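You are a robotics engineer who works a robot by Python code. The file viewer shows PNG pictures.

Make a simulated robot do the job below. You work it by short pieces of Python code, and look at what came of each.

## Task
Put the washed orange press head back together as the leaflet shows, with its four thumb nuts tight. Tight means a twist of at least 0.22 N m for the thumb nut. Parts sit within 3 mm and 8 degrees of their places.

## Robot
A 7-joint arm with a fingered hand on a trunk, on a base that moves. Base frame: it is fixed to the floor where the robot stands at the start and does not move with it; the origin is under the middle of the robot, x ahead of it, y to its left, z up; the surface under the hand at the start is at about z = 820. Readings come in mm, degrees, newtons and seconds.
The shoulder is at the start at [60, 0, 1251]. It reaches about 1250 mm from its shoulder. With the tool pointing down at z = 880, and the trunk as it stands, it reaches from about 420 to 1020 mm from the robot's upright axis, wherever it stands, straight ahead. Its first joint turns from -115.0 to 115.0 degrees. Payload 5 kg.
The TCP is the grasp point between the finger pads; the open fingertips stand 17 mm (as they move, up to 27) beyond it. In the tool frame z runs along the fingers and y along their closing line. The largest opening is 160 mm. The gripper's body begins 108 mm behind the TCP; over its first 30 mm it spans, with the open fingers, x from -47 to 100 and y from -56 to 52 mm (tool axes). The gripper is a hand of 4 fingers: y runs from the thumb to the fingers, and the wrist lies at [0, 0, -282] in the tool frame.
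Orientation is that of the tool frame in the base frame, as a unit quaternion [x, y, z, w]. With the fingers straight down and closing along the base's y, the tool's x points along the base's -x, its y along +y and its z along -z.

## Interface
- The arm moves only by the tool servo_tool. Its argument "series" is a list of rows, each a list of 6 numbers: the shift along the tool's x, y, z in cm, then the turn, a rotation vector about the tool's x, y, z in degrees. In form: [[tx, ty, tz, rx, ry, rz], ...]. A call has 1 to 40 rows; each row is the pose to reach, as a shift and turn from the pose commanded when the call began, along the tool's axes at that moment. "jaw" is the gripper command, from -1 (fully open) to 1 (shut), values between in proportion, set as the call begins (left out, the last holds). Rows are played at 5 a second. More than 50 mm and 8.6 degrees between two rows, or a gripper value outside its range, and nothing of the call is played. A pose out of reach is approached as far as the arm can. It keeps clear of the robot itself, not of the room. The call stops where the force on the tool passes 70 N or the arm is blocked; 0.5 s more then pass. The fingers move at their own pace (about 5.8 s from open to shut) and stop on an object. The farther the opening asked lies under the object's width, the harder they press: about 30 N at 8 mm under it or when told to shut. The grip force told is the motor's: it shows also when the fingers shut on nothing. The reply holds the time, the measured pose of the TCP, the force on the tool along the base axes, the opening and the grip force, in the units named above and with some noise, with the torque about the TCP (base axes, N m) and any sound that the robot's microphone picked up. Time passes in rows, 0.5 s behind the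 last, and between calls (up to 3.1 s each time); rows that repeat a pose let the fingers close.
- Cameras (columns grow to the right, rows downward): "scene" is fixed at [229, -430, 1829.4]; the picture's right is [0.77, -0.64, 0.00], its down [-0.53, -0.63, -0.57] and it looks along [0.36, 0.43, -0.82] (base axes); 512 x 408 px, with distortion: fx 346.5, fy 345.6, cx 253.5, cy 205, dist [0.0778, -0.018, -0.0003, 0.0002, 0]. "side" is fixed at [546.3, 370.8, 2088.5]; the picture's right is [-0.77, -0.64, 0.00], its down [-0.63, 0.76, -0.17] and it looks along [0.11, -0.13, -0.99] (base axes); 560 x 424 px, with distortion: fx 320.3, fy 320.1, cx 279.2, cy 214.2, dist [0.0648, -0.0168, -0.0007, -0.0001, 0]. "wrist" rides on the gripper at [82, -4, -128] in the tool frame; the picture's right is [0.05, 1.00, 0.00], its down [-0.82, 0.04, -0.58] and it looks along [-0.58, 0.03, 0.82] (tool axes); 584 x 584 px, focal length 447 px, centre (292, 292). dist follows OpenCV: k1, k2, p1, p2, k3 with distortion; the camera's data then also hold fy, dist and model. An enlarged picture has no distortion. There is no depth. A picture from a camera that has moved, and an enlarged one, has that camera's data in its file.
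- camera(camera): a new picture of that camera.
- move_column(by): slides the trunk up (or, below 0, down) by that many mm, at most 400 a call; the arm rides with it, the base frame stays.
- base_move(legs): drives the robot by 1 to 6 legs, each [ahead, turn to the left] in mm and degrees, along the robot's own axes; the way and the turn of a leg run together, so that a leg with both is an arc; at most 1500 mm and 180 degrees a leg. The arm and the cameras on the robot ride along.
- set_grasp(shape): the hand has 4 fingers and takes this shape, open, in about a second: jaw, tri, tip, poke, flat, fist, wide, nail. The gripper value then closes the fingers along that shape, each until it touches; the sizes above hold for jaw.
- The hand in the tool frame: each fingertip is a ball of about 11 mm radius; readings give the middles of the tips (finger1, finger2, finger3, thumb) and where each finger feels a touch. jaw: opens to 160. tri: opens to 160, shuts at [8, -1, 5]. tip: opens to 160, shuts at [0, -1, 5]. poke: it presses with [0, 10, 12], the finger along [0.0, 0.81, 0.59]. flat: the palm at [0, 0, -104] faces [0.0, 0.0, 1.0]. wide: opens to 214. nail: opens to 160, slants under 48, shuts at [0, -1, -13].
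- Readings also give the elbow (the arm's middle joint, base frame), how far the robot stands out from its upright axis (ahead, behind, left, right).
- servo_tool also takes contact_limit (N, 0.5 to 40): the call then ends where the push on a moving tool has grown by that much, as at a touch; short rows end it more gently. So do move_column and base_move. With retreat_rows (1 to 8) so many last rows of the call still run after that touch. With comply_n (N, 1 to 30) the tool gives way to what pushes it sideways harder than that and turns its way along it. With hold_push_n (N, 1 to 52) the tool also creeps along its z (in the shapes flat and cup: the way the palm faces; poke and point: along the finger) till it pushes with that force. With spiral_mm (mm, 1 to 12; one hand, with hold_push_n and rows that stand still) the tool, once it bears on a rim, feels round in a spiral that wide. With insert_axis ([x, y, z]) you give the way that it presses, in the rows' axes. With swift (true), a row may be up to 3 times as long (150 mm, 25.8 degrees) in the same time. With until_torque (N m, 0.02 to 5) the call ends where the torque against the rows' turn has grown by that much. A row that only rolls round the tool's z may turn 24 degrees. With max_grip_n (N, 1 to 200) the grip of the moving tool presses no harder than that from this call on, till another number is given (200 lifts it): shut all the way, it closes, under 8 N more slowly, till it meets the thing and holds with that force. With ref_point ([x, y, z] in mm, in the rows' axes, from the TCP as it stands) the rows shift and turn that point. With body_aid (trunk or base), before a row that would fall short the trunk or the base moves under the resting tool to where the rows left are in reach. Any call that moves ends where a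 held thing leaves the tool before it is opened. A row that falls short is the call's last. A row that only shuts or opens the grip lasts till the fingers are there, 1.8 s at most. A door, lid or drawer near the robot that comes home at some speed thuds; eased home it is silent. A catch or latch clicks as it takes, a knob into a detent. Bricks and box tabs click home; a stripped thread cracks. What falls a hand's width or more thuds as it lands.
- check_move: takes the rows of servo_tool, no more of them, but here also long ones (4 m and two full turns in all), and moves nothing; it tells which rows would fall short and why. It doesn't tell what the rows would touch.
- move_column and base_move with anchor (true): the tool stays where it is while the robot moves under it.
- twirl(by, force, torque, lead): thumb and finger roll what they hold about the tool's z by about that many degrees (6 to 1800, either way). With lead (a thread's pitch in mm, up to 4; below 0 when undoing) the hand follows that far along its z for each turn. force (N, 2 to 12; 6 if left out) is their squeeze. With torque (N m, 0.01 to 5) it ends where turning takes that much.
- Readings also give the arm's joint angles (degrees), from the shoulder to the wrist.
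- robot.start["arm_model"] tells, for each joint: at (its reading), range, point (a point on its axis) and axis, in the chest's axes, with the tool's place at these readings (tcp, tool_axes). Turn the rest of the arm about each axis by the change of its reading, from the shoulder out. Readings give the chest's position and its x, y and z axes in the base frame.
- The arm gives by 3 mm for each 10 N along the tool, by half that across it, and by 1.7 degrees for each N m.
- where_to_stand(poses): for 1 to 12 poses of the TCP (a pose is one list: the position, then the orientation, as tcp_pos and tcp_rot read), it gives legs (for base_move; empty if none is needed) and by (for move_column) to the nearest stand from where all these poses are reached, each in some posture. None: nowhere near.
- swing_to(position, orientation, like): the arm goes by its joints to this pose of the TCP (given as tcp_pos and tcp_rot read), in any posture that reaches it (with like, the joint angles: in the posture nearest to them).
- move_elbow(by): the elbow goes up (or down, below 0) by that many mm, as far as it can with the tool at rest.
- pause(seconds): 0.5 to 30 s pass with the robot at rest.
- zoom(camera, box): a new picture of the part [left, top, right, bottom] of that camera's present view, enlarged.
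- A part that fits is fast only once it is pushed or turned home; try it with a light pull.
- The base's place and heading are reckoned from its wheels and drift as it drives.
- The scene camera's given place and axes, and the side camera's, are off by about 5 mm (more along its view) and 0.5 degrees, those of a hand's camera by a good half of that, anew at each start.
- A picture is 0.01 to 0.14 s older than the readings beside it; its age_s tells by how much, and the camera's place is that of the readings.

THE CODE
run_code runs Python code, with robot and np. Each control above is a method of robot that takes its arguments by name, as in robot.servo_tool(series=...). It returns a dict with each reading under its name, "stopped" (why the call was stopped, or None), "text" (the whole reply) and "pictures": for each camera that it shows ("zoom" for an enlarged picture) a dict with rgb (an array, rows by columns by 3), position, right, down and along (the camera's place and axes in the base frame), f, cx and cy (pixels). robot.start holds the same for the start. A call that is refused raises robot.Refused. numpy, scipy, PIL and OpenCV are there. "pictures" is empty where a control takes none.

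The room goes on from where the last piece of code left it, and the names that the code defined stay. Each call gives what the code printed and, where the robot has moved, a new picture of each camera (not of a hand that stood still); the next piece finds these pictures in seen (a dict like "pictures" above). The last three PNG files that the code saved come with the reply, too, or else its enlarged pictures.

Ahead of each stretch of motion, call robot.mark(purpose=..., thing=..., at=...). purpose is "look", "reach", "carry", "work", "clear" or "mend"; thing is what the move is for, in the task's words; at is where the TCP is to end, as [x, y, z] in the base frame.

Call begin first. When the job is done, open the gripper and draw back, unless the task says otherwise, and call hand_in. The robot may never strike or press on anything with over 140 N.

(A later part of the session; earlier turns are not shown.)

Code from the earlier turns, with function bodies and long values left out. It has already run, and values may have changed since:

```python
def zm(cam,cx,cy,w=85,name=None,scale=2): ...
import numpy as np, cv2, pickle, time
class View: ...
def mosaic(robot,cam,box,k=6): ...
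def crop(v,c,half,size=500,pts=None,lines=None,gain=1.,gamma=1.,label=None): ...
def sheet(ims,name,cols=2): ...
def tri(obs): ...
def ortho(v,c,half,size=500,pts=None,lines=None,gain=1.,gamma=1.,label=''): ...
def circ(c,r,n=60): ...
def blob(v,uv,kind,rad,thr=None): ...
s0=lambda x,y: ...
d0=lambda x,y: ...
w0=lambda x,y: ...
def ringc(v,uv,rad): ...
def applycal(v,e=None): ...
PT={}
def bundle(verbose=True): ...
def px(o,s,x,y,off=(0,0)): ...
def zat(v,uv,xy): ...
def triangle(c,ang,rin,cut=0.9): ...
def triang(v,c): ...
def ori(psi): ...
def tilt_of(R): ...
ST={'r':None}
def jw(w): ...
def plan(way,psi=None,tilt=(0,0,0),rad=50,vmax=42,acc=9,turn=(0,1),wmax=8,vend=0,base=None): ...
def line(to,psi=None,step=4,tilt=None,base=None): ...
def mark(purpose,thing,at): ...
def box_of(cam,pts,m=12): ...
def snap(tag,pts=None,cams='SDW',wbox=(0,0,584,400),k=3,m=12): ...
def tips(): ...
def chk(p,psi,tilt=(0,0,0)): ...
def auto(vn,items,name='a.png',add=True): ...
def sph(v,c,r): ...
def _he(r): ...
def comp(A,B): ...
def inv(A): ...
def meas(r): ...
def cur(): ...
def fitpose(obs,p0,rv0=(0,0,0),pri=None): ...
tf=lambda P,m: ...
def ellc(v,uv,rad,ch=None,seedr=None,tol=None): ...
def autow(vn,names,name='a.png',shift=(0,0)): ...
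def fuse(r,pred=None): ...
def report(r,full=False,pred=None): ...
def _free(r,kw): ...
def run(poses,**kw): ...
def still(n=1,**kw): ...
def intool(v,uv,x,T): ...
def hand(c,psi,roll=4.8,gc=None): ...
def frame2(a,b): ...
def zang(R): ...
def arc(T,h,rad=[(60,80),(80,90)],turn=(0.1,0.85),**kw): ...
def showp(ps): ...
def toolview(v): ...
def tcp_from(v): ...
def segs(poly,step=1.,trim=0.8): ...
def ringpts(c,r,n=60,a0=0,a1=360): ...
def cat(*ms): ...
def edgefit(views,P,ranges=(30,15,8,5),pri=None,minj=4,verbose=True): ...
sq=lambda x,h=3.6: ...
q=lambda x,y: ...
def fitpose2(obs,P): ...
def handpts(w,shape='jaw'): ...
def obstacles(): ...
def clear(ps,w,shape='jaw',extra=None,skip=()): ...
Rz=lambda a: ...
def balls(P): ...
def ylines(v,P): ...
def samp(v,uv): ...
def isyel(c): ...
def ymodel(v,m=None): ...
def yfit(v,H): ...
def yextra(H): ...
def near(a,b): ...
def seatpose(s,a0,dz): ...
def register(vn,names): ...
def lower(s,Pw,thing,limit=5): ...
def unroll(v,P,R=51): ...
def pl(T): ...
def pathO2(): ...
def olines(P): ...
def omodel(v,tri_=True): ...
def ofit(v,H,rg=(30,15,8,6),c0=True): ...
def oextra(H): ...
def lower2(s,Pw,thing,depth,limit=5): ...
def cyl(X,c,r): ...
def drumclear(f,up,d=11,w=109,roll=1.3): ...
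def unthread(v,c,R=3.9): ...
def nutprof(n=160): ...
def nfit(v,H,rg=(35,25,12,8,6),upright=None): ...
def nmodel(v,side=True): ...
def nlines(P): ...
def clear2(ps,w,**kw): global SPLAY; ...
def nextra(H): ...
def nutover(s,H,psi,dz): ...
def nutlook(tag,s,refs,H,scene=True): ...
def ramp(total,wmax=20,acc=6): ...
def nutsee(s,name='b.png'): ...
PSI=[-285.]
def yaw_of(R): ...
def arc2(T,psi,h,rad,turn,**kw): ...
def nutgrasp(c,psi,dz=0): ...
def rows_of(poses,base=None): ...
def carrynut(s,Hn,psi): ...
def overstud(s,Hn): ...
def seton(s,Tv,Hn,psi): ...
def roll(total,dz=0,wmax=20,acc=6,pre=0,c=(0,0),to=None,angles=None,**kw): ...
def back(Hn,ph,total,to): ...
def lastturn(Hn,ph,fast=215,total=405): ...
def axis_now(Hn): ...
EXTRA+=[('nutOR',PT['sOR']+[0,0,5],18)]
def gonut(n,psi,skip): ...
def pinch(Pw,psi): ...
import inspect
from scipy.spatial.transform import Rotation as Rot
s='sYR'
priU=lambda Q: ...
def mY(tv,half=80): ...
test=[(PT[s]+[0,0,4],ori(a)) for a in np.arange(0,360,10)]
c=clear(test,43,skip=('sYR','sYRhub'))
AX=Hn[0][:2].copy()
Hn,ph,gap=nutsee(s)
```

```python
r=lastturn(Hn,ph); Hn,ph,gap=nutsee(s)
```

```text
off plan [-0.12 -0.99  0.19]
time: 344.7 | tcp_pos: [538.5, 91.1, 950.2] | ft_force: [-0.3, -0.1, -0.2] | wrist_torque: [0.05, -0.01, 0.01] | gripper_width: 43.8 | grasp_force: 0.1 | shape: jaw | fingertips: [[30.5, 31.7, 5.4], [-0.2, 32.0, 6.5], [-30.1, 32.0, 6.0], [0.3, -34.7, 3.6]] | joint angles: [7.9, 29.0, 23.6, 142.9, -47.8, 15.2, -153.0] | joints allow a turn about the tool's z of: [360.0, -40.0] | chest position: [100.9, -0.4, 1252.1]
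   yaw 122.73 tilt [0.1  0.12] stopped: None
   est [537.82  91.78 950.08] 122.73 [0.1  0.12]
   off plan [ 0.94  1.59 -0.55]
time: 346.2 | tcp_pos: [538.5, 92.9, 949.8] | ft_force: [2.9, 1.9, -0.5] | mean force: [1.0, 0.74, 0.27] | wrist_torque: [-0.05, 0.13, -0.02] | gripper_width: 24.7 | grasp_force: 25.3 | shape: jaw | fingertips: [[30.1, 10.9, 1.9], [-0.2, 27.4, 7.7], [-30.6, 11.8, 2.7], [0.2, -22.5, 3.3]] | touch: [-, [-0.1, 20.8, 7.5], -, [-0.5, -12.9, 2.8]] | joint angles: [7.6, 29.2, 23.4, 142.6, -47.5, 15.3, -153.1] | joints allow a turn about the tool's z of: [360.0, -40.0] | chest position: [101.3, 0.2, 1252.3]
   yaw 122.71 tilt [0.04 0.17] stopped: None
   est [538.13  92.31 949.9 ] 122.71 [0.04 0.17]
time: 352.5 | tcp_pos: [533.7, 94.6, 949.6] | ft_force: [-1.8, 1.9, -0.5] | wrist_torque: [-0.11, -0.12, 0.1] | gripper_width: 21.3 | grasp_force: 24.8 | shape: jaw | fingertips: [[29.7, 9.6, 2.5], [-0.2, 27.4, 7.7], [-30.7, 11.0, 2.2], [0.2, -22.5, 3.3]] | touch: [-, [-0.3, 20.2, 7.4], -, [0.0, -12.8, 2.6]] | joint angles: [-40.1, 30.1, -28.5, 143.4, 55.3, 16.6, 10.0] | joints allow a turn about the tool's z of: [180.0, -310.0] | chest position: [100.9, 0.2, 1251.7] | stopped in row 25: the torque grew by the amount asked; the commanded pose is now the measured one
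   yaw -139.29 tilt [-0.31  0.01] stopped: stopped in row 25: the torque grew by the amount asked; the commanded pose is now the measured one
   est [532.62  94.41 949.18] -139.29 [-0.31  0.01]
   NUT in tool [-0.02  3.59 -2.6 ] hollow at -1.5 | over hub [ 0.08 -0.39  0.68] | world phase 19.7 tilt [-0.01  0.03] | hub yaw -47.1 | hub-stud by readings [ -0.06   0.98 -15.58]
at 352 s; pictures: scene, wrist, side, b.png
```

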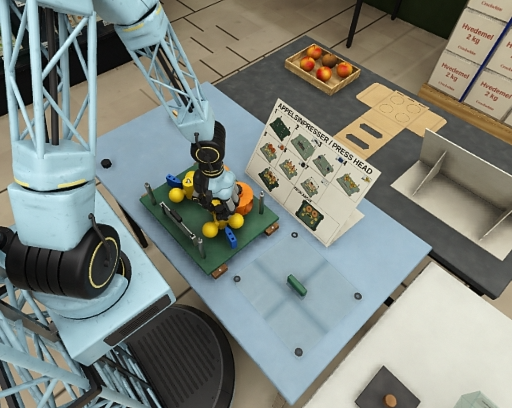

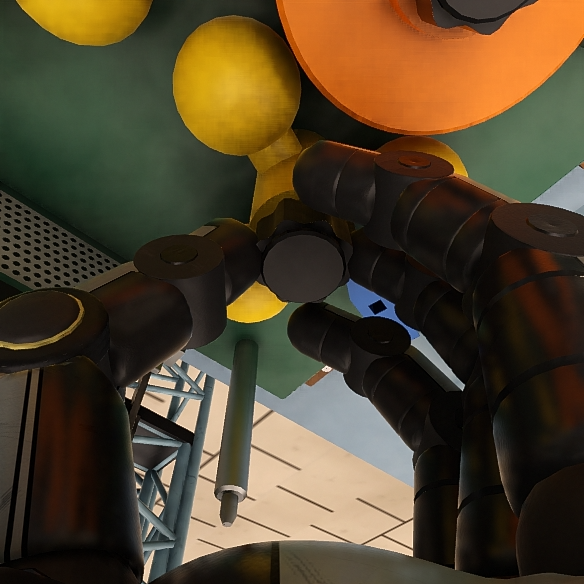

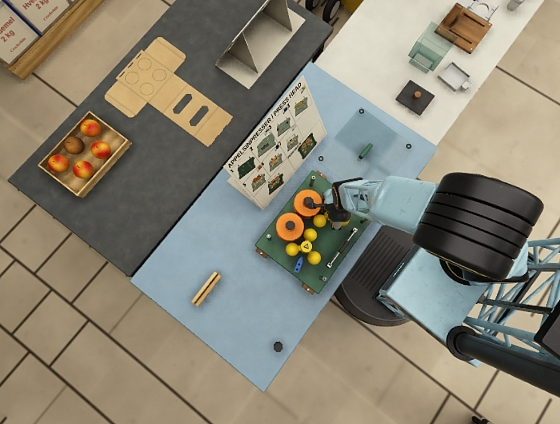

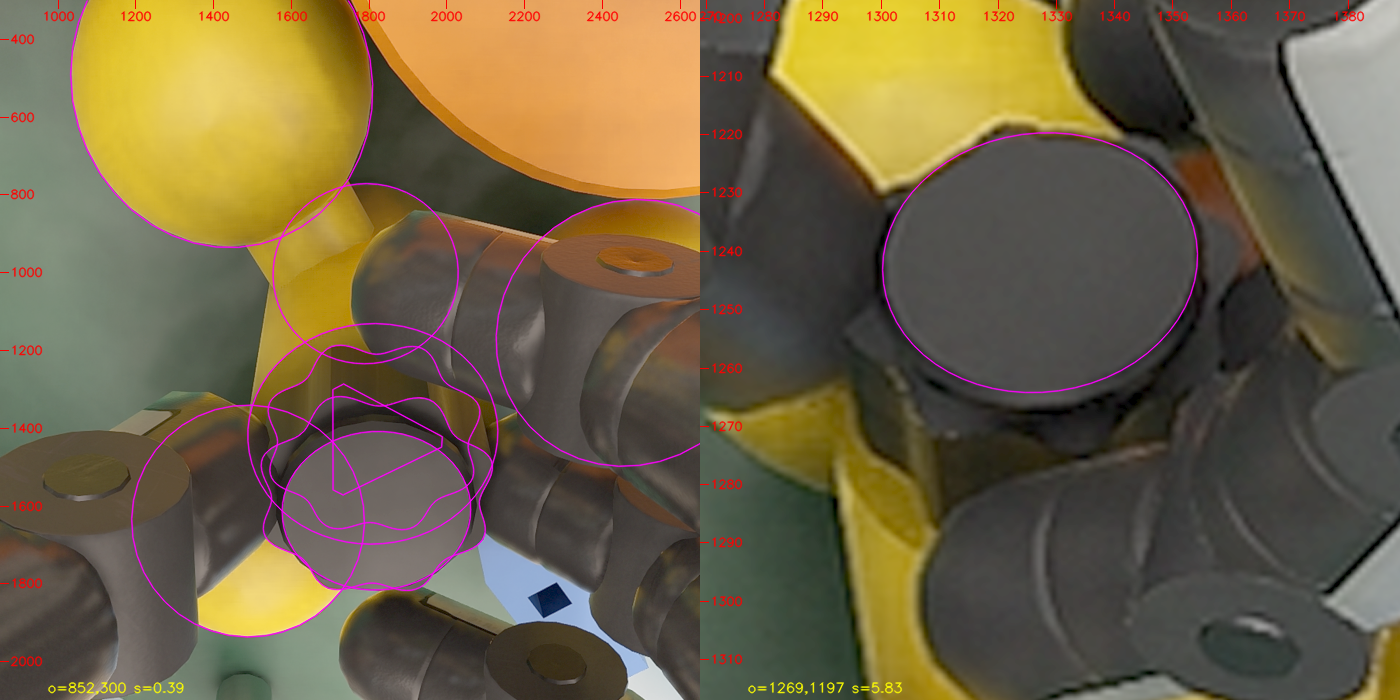

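```python
AX[:]=axis_now(Hn); print(AX); r=roll(20,0,wmax=2.5,acc=3,c=AX,until_torque=0.7); print(r['text']); Hn,ph,gap=nutsee(s)
```

```text
[-0.04  3.2 ]
   off plan [ 0.33  0.14 -0.05]
time: 354.8 | tcp_pos: [534.9, 95.7, 948.2] | ft_force: [-3.0, 0.2, 0.4] | wrist_torque: [-0.06, -0.09, 0.4] | gripper_width: 19.3 | grasp_force: 24.9 | shape: jaw | fingertips: [[29.6, 7.7, 1.8], [-0.2, 27.4, 7.7], [-30.6, 8.7, 1.7], [-0.6, -21.7, 4.3]] | touch: [-, [0.1, 20.2, 7.4], -, [0.5, -12.4, 4.8]] | joint angles: [-44.0, 31.2, -32.8, 143.2, 59.6, 18.7, 25.5] | joints allow a turn about the tool's z of: [160.0, -330.0] | chest position: [100.6, 0.5, 1251.7]
   yaw -158.91 tilt [-0.35 -0.06] stopped: None
   est [533.76  95.04 949.14] -158.91 [-0.35 -0.06]
time: 354.8
tcp_pos: [534.9, 95.7, 948.2]
tcp_rot: [0.982, 0.186, 0.001, 0.004]
ft_force: [-3.0, 0.2, 0.4]
wrist_torque: [-0.06, -0.09, 0.4]
gripper_width: 19.3
grasp_force: 24.9
shape: jaw
fingertips: [[29.6, 7.7, 1.8], [-0.2, 27.4, 7.7], [-30.6, 8.7, 1.7], [-0.6, -21.7, 4.3]]
touch: [-, [0.1, 20.2, 7.4], -, [0.5, -12.4, 4.8]]
joint angles: [-44.0, 31.2, -32.8, 143.2, 59.6, 18.7, 25.5]
elbow: [382.6, 185.7, 1660.4]
joints allow a turn about the tool's z of: [160.0, -330.0]
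trunk travel left (down, up): [-607.0, 383.0]
robot x, y, heading: [99.1, -2.7, 0.1]
stands out: [535.0, 310.0, 350.0, 350.0]
chest position: [100.6, 0.5, 1251.7]
chest axes: [[1.0, 0.0008, 0.0002], [-0.0008, 1.0, -0.0005], [-0.0002, 0.0005, 1.0]]
   NUT in tool [ 0.    3.49 -2.15] hollow at -5.0 | over hub [-0.31 -0.37  0.92] | world phase 3.6 tilt [-0.1  -0.08] | hub yaw -47.6 | hub-stud by readings [  0.26   0.71 -16.3 ]
at 355 s; pictures: scene, wrist, side, b.png
```

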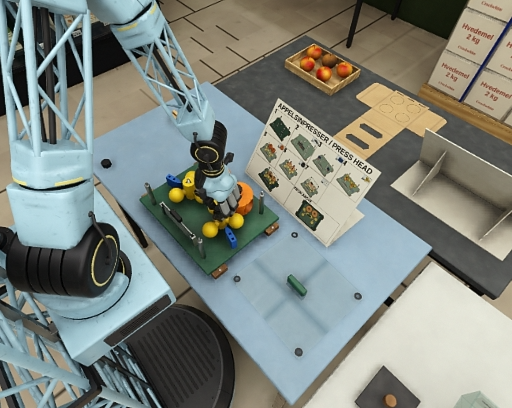

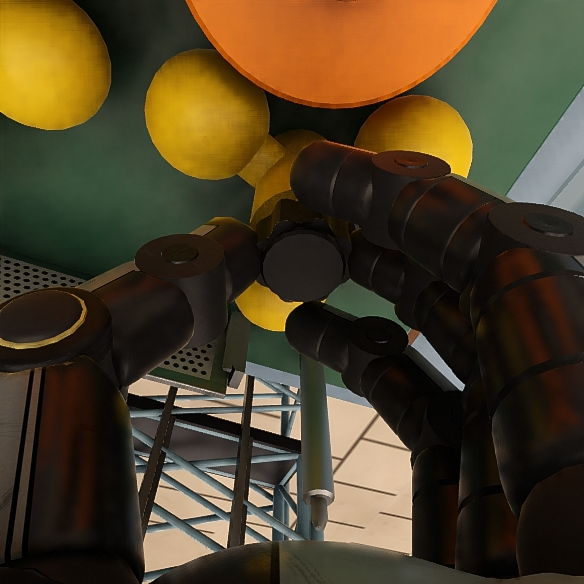

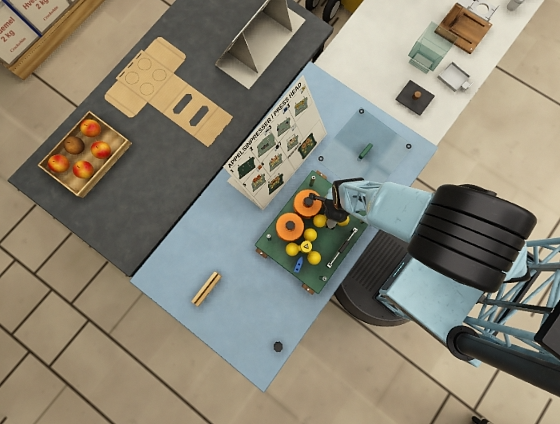

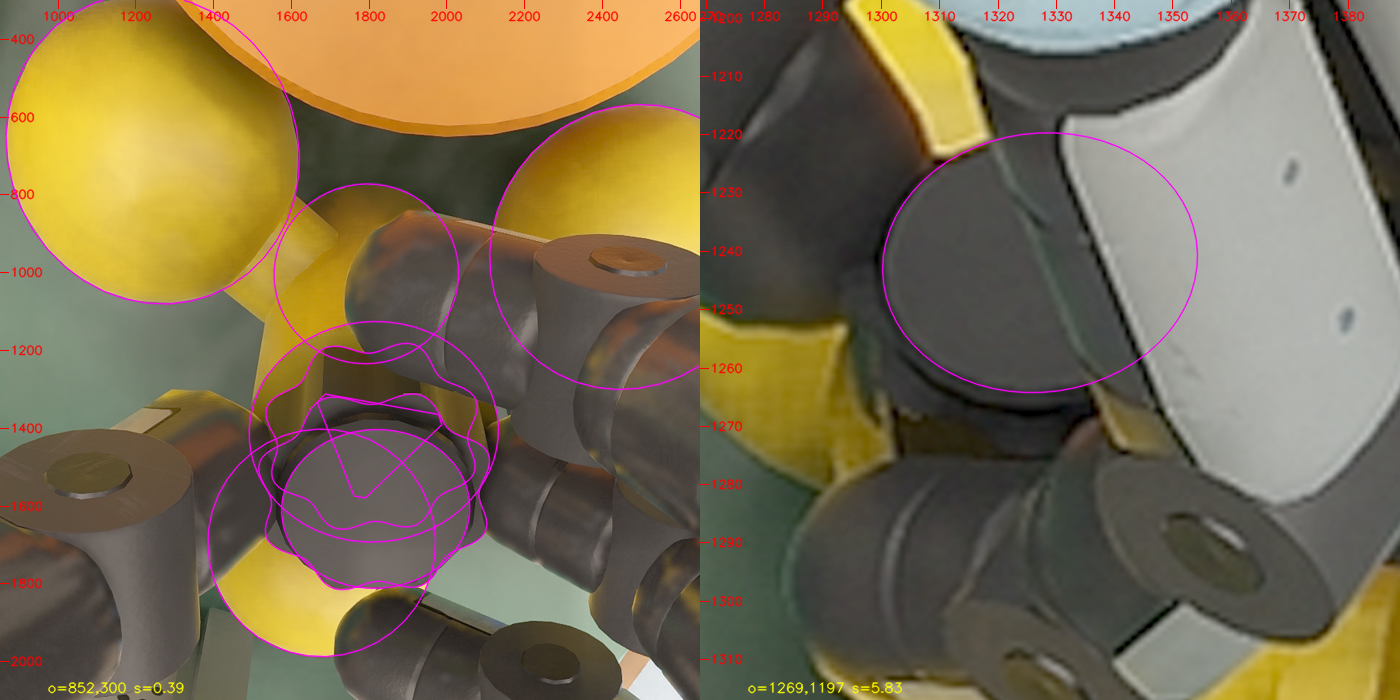

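```python
mark('clear','thumb nut',cur()[0]); ST['var']=5; r=still(1,jaw=jw(48)); nutsee(s,'a.png')
EXTRA+=[('nutYR',PT[s]+[0,0,5],18)]
Pw=gonut('N4',-91.75,('nutYR','sYR','sYRhub'))
```

```text
off plan [ 1.25 -0.8   0.4 ]
time: 356.5 | tcp_pos: [535.1, 95.2, 949.5] | ft_force: [-0.7, -0.3, -0.8] | mean force: [-0.94, 0.52, 0.45] | wrist_torque: [-0.05, -0.02, 0.01] | gripper_width: 48.0 | grasp_force: 0.0 | shape: jaw | fingertips: [[30.2, 34.4, 5.9], [0.7, 35.0, 5.7], [-30.2, 33.8, 5.6], [-0.6, -37.2, 3.6]] | joint angles: [-43.9, 31.3, -32.9, 143.1, 59.7, 18.9, 26.0] | joints allow a turn about the tool's z of: [160.0, -330.0] | chest position: [101.0, 0.0, 1251.7]
   yaw -159.14 tilt [-0.15 -0.01] stopped: None
   est [534.95  94.28 949.53] -159.14 [-0.15 -0.01]
   NUT in tool [-0.61  3.01 -2.52] hollow at -6.3 | over hub [-0.13 -0.31  0.92] | world phase 4.7 tilt [ 0.09 -0.04] | hub yaw -47.0 | hub-stud by readings [  0.56   0.34 -15.55]
22
clearance [(21.5, 'drumR'), (37.3, 'pNL'), (39.9, 'drumRhub'), (39.9, 'nutOR')]
time: 361.4 | tcp_pos: [376.0, 597.6, 844.4] | ft_force: [0.6, 0.9, 0.7] | wrist_torque: [-0.01, 0.01, 0.0] | gripper_width: 51.3 | grasp_force: 0.2 | shape: jaw | fingertips: [[29.0, 36.1, 5.1], [0.1, 37.8, 6.3], [-30.8, 37.0, 5.7], [-0.4, -38.2, 3.9]] | joint angles: [-85.9, 53.1, -20.3, 106.2, 37.3, 27.5, 41.2] | joints allow a turn about the tool's z of: [100.0, -300.0] | chest position: [100.0, -0.0, 1253.2]
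   yaw -91.92 tilt [-0.04  0.14] stopped: None
   est [375.47 597.25 844.65] -91.92 [-0.04  0.14]
edges [287] inl 192 sd [0.05 0.02 0.1  0.02 0.02 0.1 ]
[-0.38 -1.05  4.62] [ 0.17  1.84 -0.11] [ 0.01 -0.01 20.29]
at 361 s; pictures: scene, wrist, side, a.png, b.png
```

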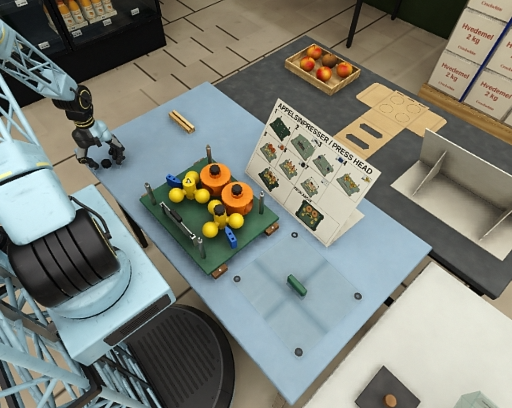

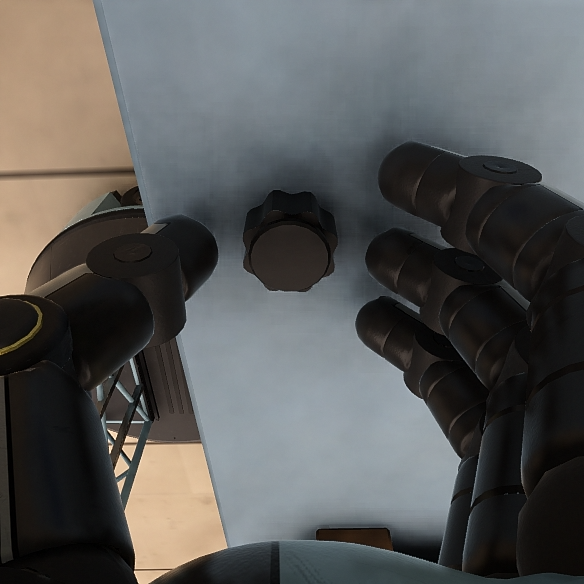

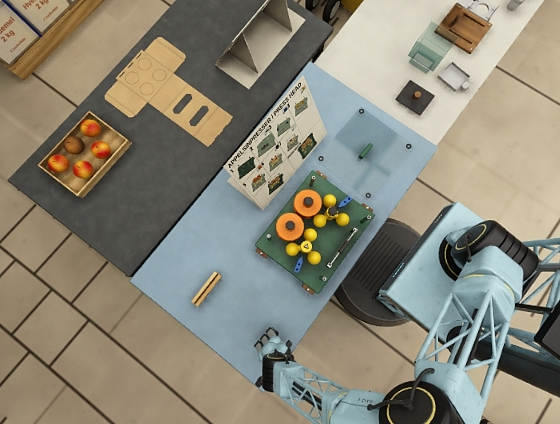

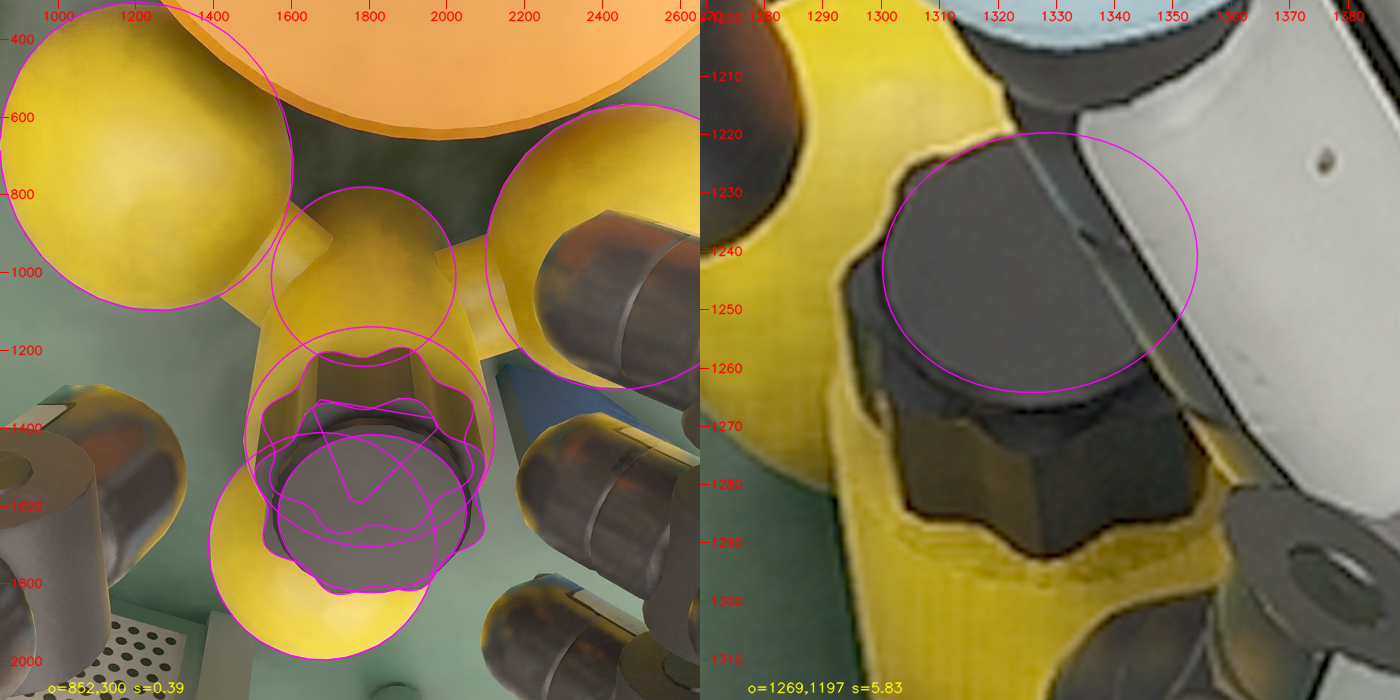

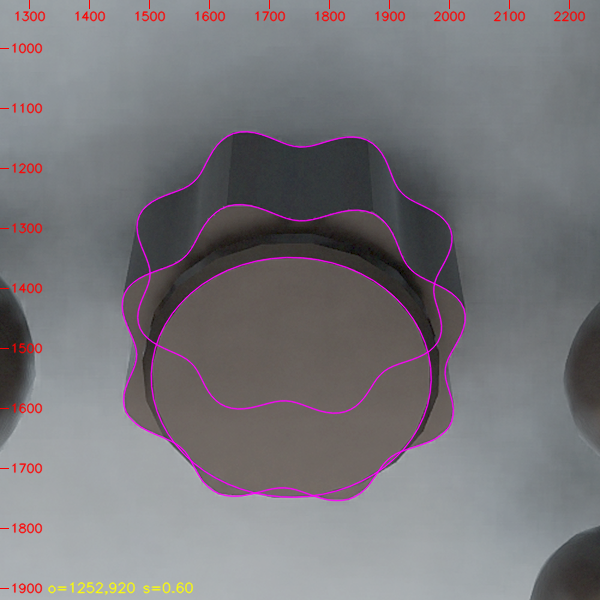

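```python
Hn=pinch(Pw,-91.75)
s='sYL'
def upr(Hn,f=1):
    ax=Hn[1].apply([0,0,1]); tgt=np.array([0,0,-1.]); rv=np.cross(ax,tgt); return (Hn[0],Rot.from_rotvec(f*rv/np.linalg.norm(rv)*np.arccos(ax@tgt))*Hn[1])
for psi0 in (135,140):
    try: T,ps=carrynut(s,upr(Hn),psi0)
    except AssertionError as e: print(psi0,e)
test=[(PT[s]+[0,0,3],ori(a)) for a in np.arange(0,360,10)]
c=clear(test,43,skip=('sYL','sYLhub'))
```

```text
shift [-1.08 -0.35 -5.22]
   off plan [-0.17 -1.   -1.01]
time: 363.1 | tcp_pos: [374.8, 596.4, 838.5] | ft_force: [0.2, 0.4, 0.6] | mean force: [-0.17, -0.14, 1.22] | wrist_torque: [-0.04, -0.04, 0.01] | gripper_width: 27.4 | grasp_force: 10.1 | shape: jaw | fingertips: [[30.0, 20.7, 5.1], [-0.3, 27.3, 7.4], [-29.1, 19.6, 4.9], [0.0, -23.7, 3.2]] | touch: [-, [0.8, 20.8, 8.7], -, [0.4, -14.0, 4.6]] | joint angles: [-85.7, 53.6, -20.0, 106.3, 37.5, 26.9, 41.1] | joints allow a turn about the tool's z of: [100.0, -300.0] | chest position: [100.0, -0.1, 1253.2]
   yaw -91.91 tilt [-0.01  0.03] stopped: None
   est [374.3  596.37 838.89] -91.91 [-0.01  0.03]
edges [277] inl 185 sd [0.05 0.02 0.09 0.11 0.08 0.11]
[ 0.83  2.81 -1.71] [2.75 0.2  0.57] [ 1.49  3.1  20.31]
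36 [-0.  0. -0.]
clearance [(7.0, 'sYL'), (22.4, 'sYLhub'), (44.4, 'drumL'), (49.1, 'pNL')]
stroke: every row is in reach
36 [-0.  0. -0.]
clearance [(7.0, 'sYL'), (22.4, 'sYLhub'), (44.2, 'drumL'), (49.5, 'pNL')]
stroke: every row is in reach
clearance [(10.7, 'nutOL'), (14.4, 'drumL'), (20.2, 'sOL'), (21.0, 'drumLhub')]
at 363 s; pictures: scene, wrist, side, a.png
```

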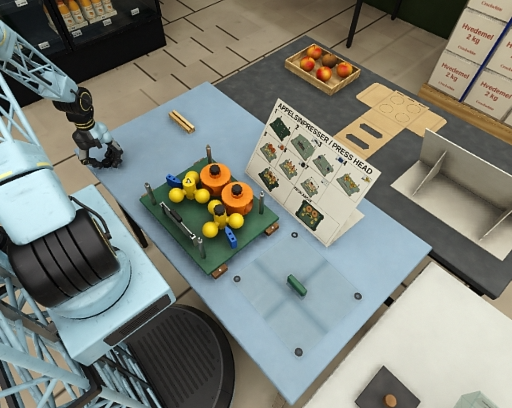

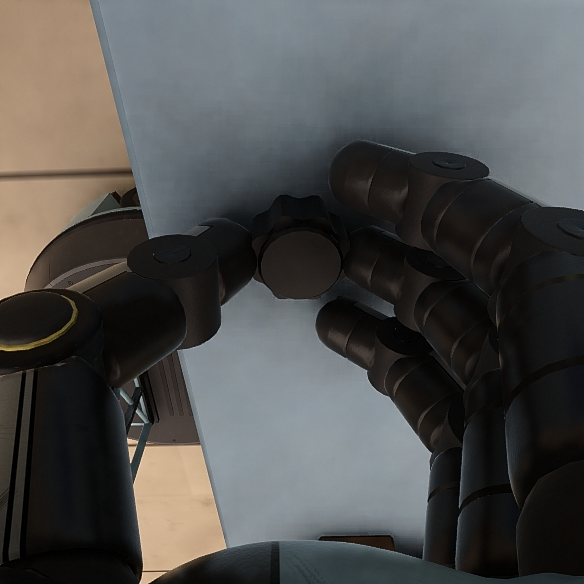

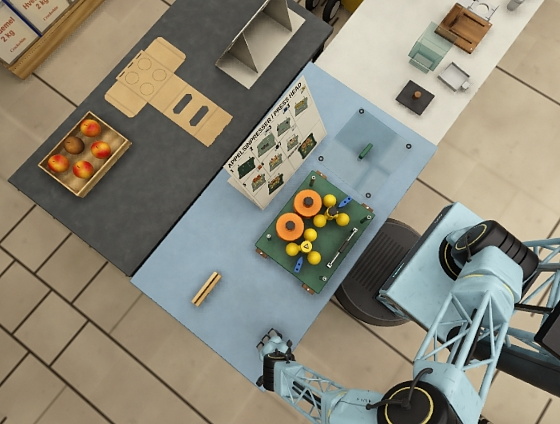

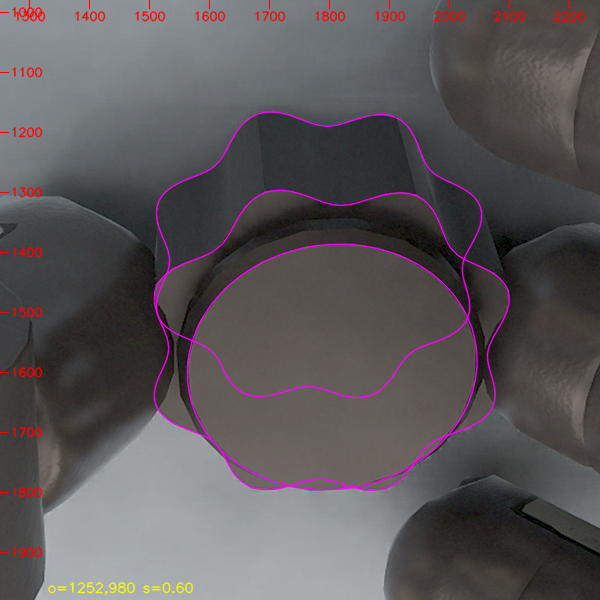

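```python
psi0=138
Hc_=upr(Hn); Hc_=(Hc_[0]+[0,-1.2,0.6],Hc_[1])
T,ps=carrynut(s,Hc_,psi0)
mark('carry','thumb nut',T[0]-[0,0,17]); PSI[0]=psi0; r=run(ps)
Tv,Hn2=overstud(s,upr(Hn,0.5))
```

```text
36 [-0.  0. -0.]
clearance [(7.0, 'sYL'), (22.4, 'sYLhub'), (44.3, 'drumL'), (48.8, 'pNL')]
stroke: every row is in reach
   off plan [ 0.47 -1.25 -0.11]
time: 370.8 | tcp_pos: [528.4, 251.3, 972.6] | ft_force: [0.1, 1.3, -0.4] | wrist_torque: [0.0, 0.02, -0.01] | gripper_width: 24.6 | grasp_force: 7.9 | shape: jaw | fingertips: [[29.6, 18.1, 5.4], [0.5, 26.1, 7.7], [-30.3, 18.8, 5.1], [-0.4, -25.3, 3.9]] | touch: [-, [0.2, 17.2, 6.4], -, [0.2, -13.5, 3.8]] | joint angles: [-6.2, 30.5, 31.8, 135.4, -42.4, 23.6, -153.9] | joints allow a turn about the tool's z of: [360.0, -40.0] | chest position: [100.1, -0.3, 1252.9]
   yaw 138.11 tilt [-0.   -0.18] stopped: None
   est [528.64 251.53 972.49] 138.11 [-0.   -0.18]
edges [126] inl 75 sd [0.04 0.04 0.1  0.04 0.04 0.05]
hand by sight - readings [-0.42 -0.16  0.53]
edges [281] inl 195 sd [0.05 0.02 0.09 0.1  0.07 0.11]
nut [ 0.91  1.85 -1.11] [   1.01    2.27 -109.33] bottom-stud [ 0.49 -0.85  7.45]
at 371 s; pictures: scene, wrist, side, b.png
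```

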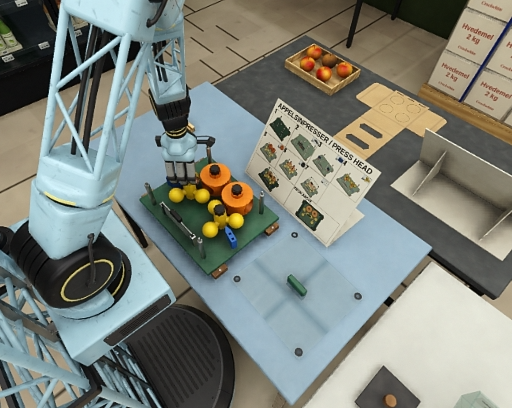

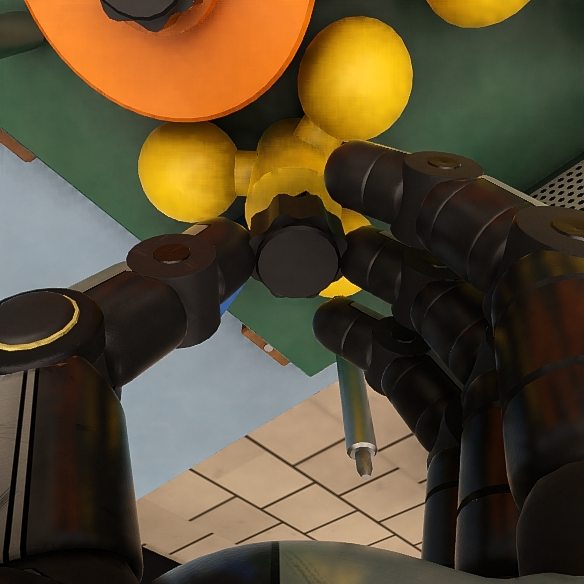

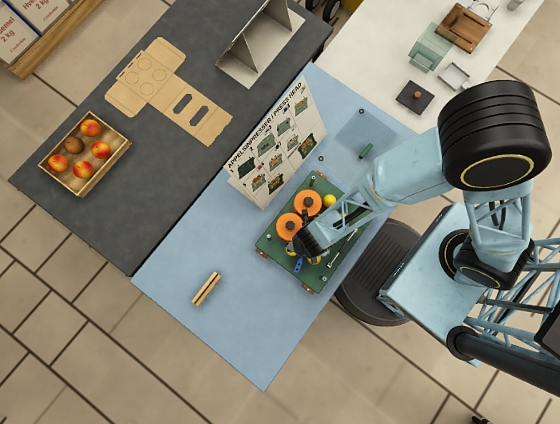

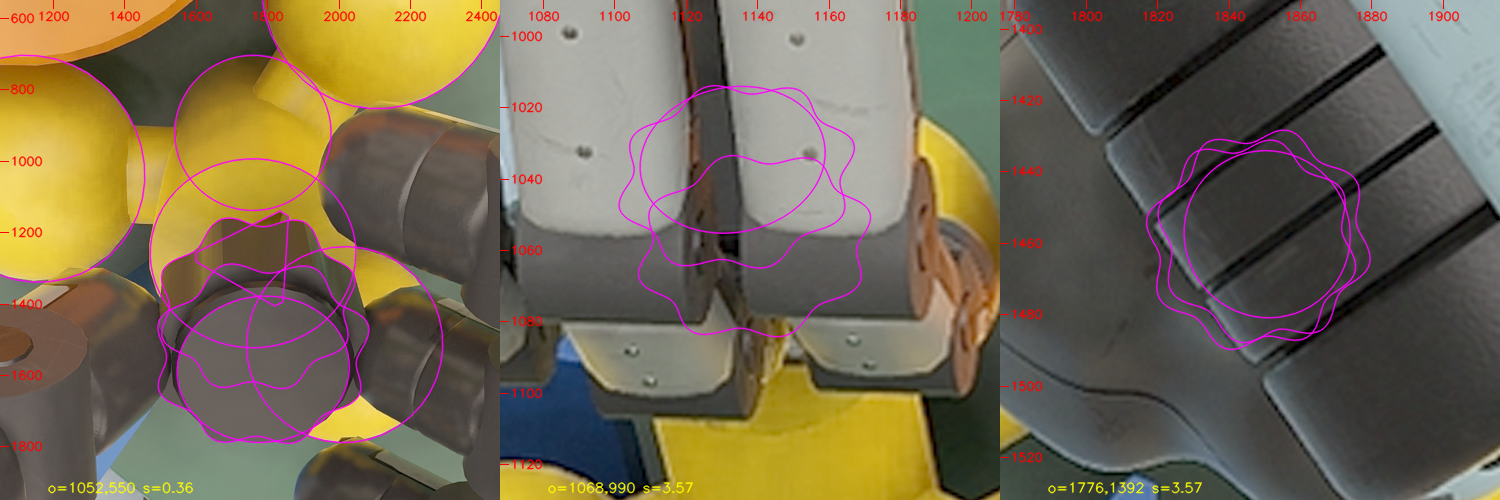

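```python
exec(inspect.getsource(seton).replace('lean<2.5','lean<3').replace('def seton','def seton2'))
r=seton2(s,Tv,Hn2,psi0); Hn,ph,gap=nutsee(s)
```

```text
lean 2.2973150240404916
shift [-0.48  0.93 -4.79]
time: 373.8 | tcp_pos: [528.1, 252.7, 956.0] | ft_force: [0.0, -0.6, -1.7] | wrist_torque: [-0.02, 0.04, -0.01] | gripper_width: 25.2 | grasp_force: 6.8 | shape: jaw | fingertips: [[29.6, 18.1, 5.4], [0.5, 26.1, 7.7], [-29.9, 20.2, 5.6], [-0.4, -25.3, 3.9]] | touch: [-, [0.3, 17.9, 6.8], -, [0.4, -15.6, 4.3]] | joint angles: [-7.9, 32.4, 29.7, 135.2, -44.4, 21.8, -152.2] | joints allow a turn about the tool's z of: [360.0, -40.0] | chest position: [100.2, -0.3, 1252.8] | stopped in row 13: the force on the tool changed by as much as was asked; the commanded pose now lies on the row's line, as far along as the tool got
   yaw 138.11 tilt [0.28 0.19] stopped: stopped in row 13: the force on the tool changed by as much as was asked; the commanded pose now lies on the row's line, as far along as the tool got
   est [528.05 253.05 956.13] 138.11 [0.28 0.19]
bottom-stud [ 0.21  0.89 -9.44]
   NUT in tool [ 0.86  1.32 -0.98] hollow at 0.2 | over hub [-0.42  0.24  6.02] | world phase 25.4 tilt [-0.12 -0.01] | hub yaw 48.6 | hub-stud by readings [  0.57   0.72 -15.6 ]
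at 374 s; pictures: scene, wrist, side, b.png
```

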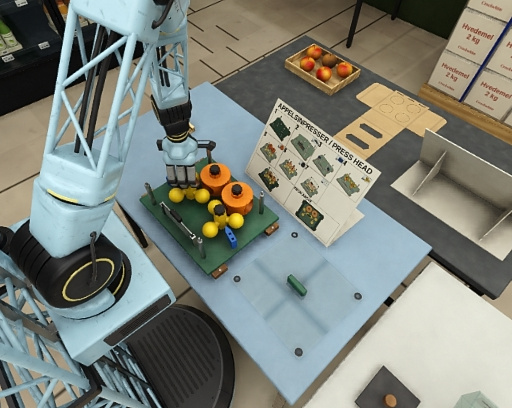

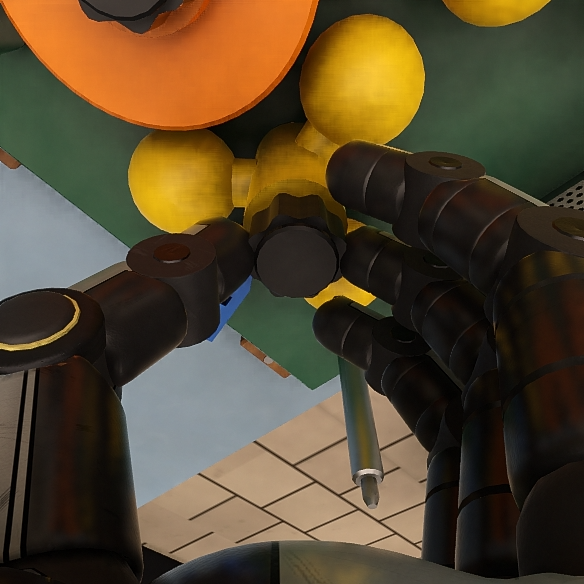

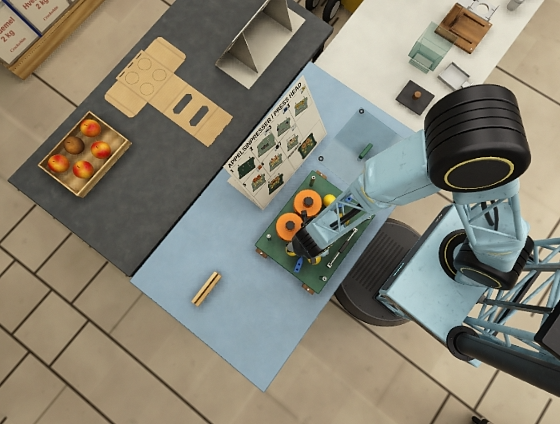

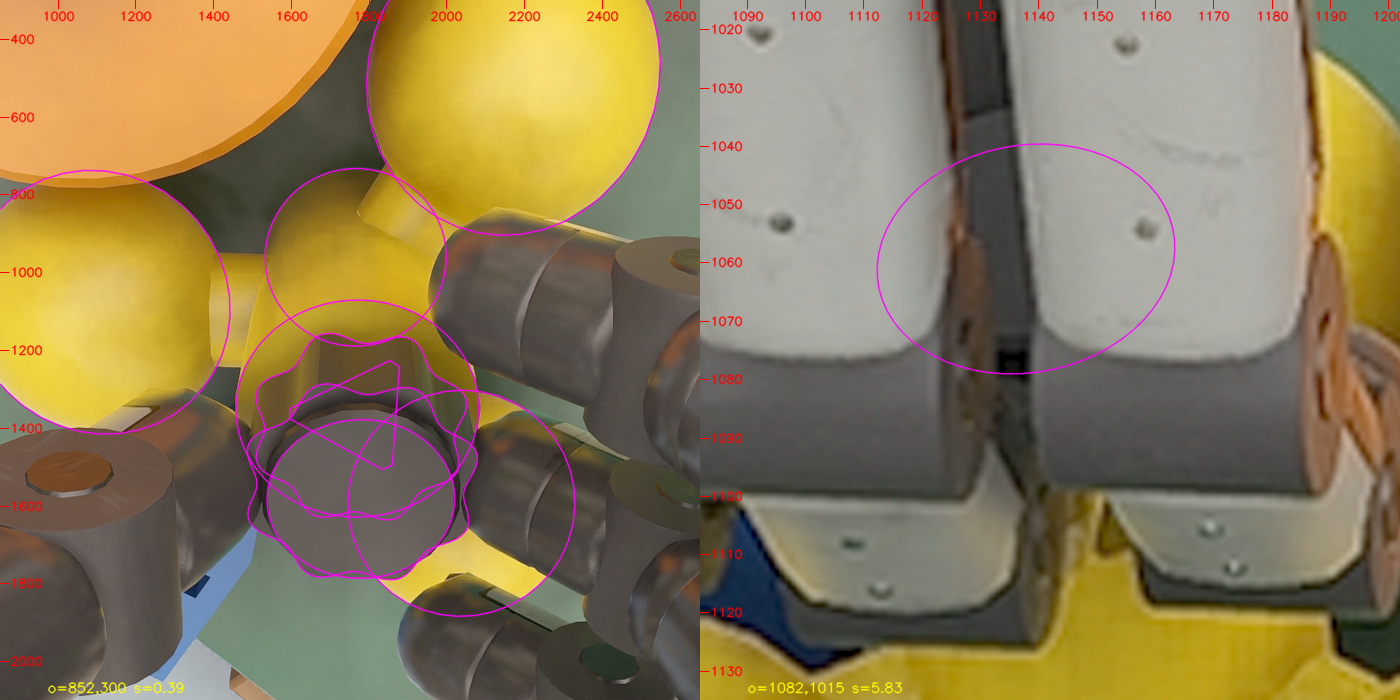

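```python
mark('work','thumb nut',cur()[0]-[0,0,8]); AX=Hn[0][:2].copy()
r=roll(405,1.4,wmax=18,acc=5,c=AX,until_torque=0.15); Hn,ph,gap=nutsee(s)
```

```text
off plan [-0.44 -1.54 -0.2 ]
time: 379.3 | tcp_pos: [529.2, 250.9, 954.4] | ft_force: [0.7, 1.2, 0.3] | wrist_torque: [-0.01, 0.0, 0.06] | gripper_width: 24.8 | grasp_force: 7.8 | shape: jaw | fingertips: [[29.6, 18.1, 5.4], [0.5, 26.1, 7.7], [-29.9, 20.2, 5.6], [-0.4, -25.3, 3.9]] | touch: [-, [0.6, 16.6, 7.3], -, [0.1, -15.4, 4.3]] | joint angles: [-82.7, 46.4, -57.2, 135.4, 71.8, 40.1, 145.9] | joints allow a turn about the tool's z of: [30.0, -360.0] | chest position: [100.6, 2.0, 1252.6]
   yaw -266.82 tilt [0.29 0.05] stopped: None
   est [528.84 251.61 954.62] -266.82 [0.29 0.05]
   NUT in tool [ 0.76  0.97 -0.55] hollow at -1.5 | over hub [-0.    0.37  4.13] | world phase 27.2 tilt [0.03 0.11] | hub yaw 47.1 | hub-stud by readings [  0.4   -0.35 -15.66]
at 379 s; pictures: scene, wrist, side, b.png
```

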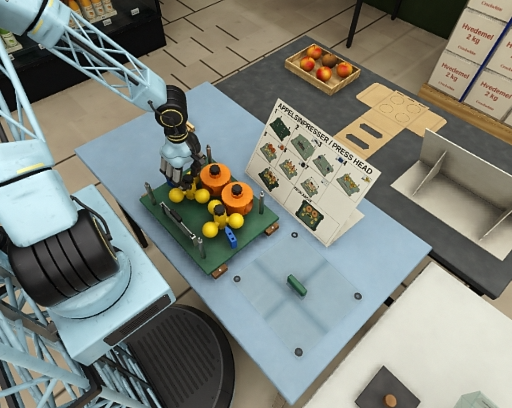

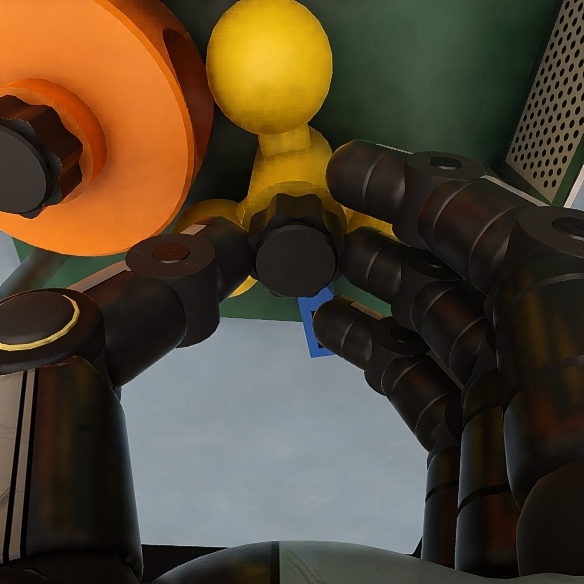

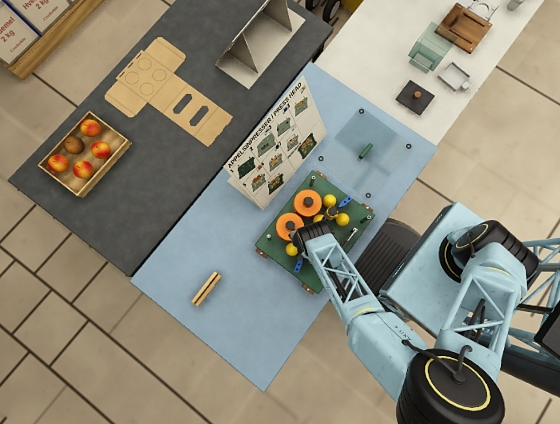

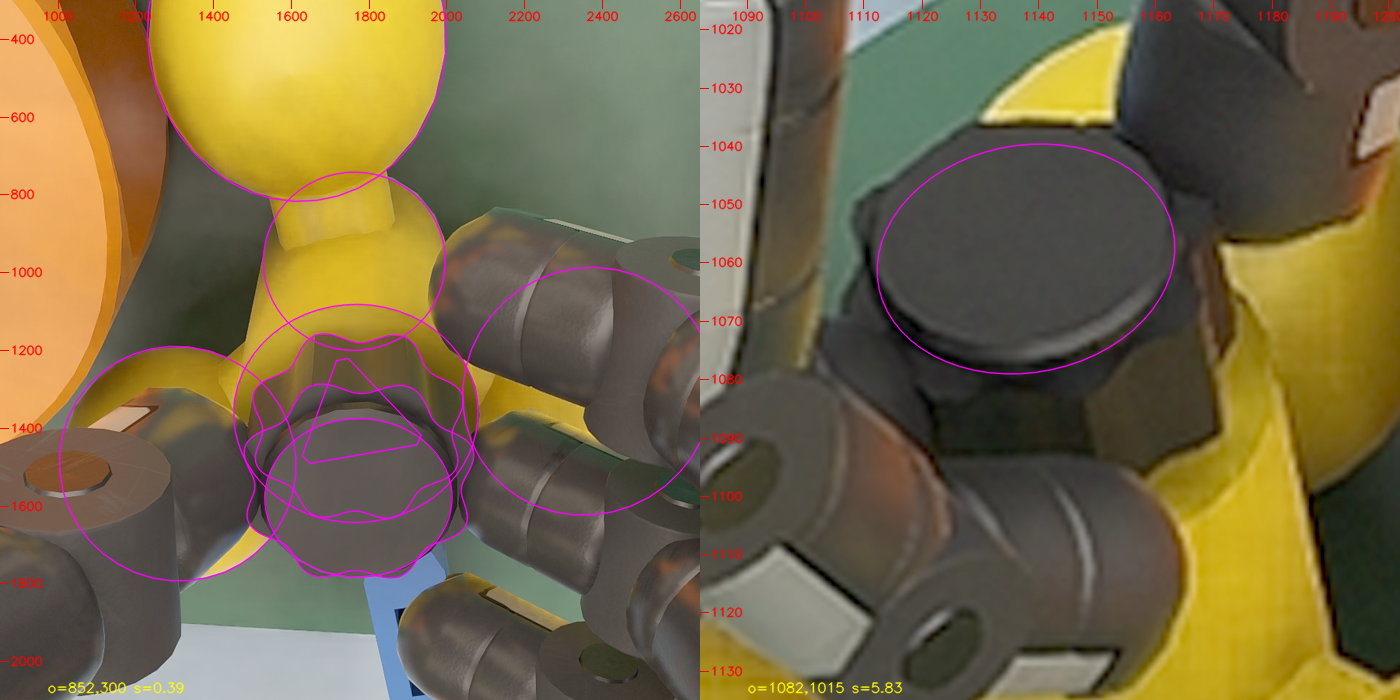

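```python
for k in range(2):
    back(Hn,ph,405,(0,0.8)); r=roll(407,1.4,wmax=18,pre=1,c=AX,jaw=jw(23),max_grip_n=10,until_torque=0.15); Hn,ph,gap=nutsee(s)
    assert r['stopped'] is None and abs(ph)<6 and abs(Hn[0][2]+3)<2.5
```

```text
off plan [-0.36  0.59  0.6 ]
time: 385.4 | tcp_pos: [527.6, 251.4, 952.5] | ft_force: [0.4, 0.0, 0.8] | wrist_torque: [-0.01, 0.01, -0.02] | gripper_width: 42.9 | grasp_force: 0.1 | shape: jaw | fingertips: [[29.8, 32.0, 6.3], [0.5, 32.7, 6.3], [-30.7, 31.1, 5.8], [-0.2, -34.5, 3.5]] | joint angles: [-7.7, 32.9, 30.0, 135.2, -45.7, 22.1, -152.5] | joints allow a turn about the tool's z of: [360.0, -40.0] | chest position: [100.4, 1.8, 1252.1]
   yaw 139.74 tilt [0.14 0.09] stopped: None
   est [527.94 251.54 952.21] 139.74 [0.14 0.09]
   off plan [1.11 0.35 0.92]
time: 392.1 | tcp_pos: [530.0, 251.0, 952.6] | ft_force: [2.1, 1.2, 1.6] | wrist_torque: [0.0, 0.0, 0.07] | gripper_width: 23.9 | grasp_force: 6.8 | shape: jaw | fingertips: [[30.4, 19.0, 5.2], [0.1, 25.5, 7.2], [-29.8, 19.1, 5.0], [-0.2, -24.5, 4.1]] | touch: [-, [0.2, 17.4, 7.0], -, [-1.0, -15.1, 3.9]] | joint angles: [-82.5, 46.8, -57.1, 135.2, 72.0, 40.3, 146.6] | joints allow a turn about the tool's z of: [30.0, -360.0] | chest position: [101.0, 0.2, 1253.0]
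   yaw -267.41 tilt [0.14 0.08] stopped: None
   est [528.63 251.1  951.14] -267.41 [0.14 0.08]
   NUT in tool [ 0.16  1.03 -2.2 ] hollow at -1.9 | over hub [-0.01  0.27  2.89] | world phase 27.0 tilt [-0.    0.11] | hub yaw 48.6 | hub-stud by readings [  0.04  -0.2  -16.24]
   off plan [0.71 0.28 0.59]
time: 398.1 | tcp_pos: [529.0, 251.4, 950.4] | ft_force: [0.1, 0.3, 1.0] | wrist_torque: [0.0, -0.06, 0.0] | gripper_width: 44.3 | grasp_force: 0.1 | shape: jaw | fingertips: [[29.8, 32.1, 6.2], [0.4, 31.8, 5.7], [-29.2, 31.4, 6.1], [0.2, -35.5, 4.5]] | joint angles: [-8.7, 32.8, 28.6, 135.4, -45.9, 20.8, -152.4] | joints allow a turn about the tool's z of: [360.0, -40.0] | chest position: [99.4, 0.9, 1251.2]
   yaw 139.62 tilt [ 0.21 -0.01] stopped: None
   est [528.59 251.77 950.35] 139.62 [ 0.21 -0.01]
   off plan [ 1.32 -0.27 -0.29]
time: 404.6 | tcp_pos: [530.1, 249.7, 949.3] | ft_force: [3.2, -0.1, -0.6] | wrist_torque: [-0.01, 0.02, 0.05] | gripper_width: 25.2 | grasp_force: 7.7 | shape: jaw | fingertips: [[29.8, 18.5, 5.4], [-0.2, 25.3, 7.5], [-30.6, 19.7, 4.9], [-0.2, -25.3, 4.0]] | touch: [-, [-0.6, 18.3, 6.8], -, [0.1, -15.3, 3.8]] | joint angles: [-82.5, 47.1, -57.0, 135.3, 72.7, 40.2, 146.2] | joints allow a turn about the tool's z of: [30.0, -360.0] | chest position: [99.7, 0.7, 1251.6]
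   yaw -267.50 tilt [ 0.23 -0.05] stopped: None
   est [529.31 251.11 948.85] -267.50 [ 0.23 -0.05]
   NUT in tool [-0.32  1.66 -3.5 ] hollow at -1.7 | over hub [-0.02  0.28  1.52] | world phase 26.7 tilt [-0.07  0.15] | hub yaw 47.7 | hub-stud by readings [  0.13   0.23 -15.86]
at 405 s; pictures: scene, wrist, side, b.png
```

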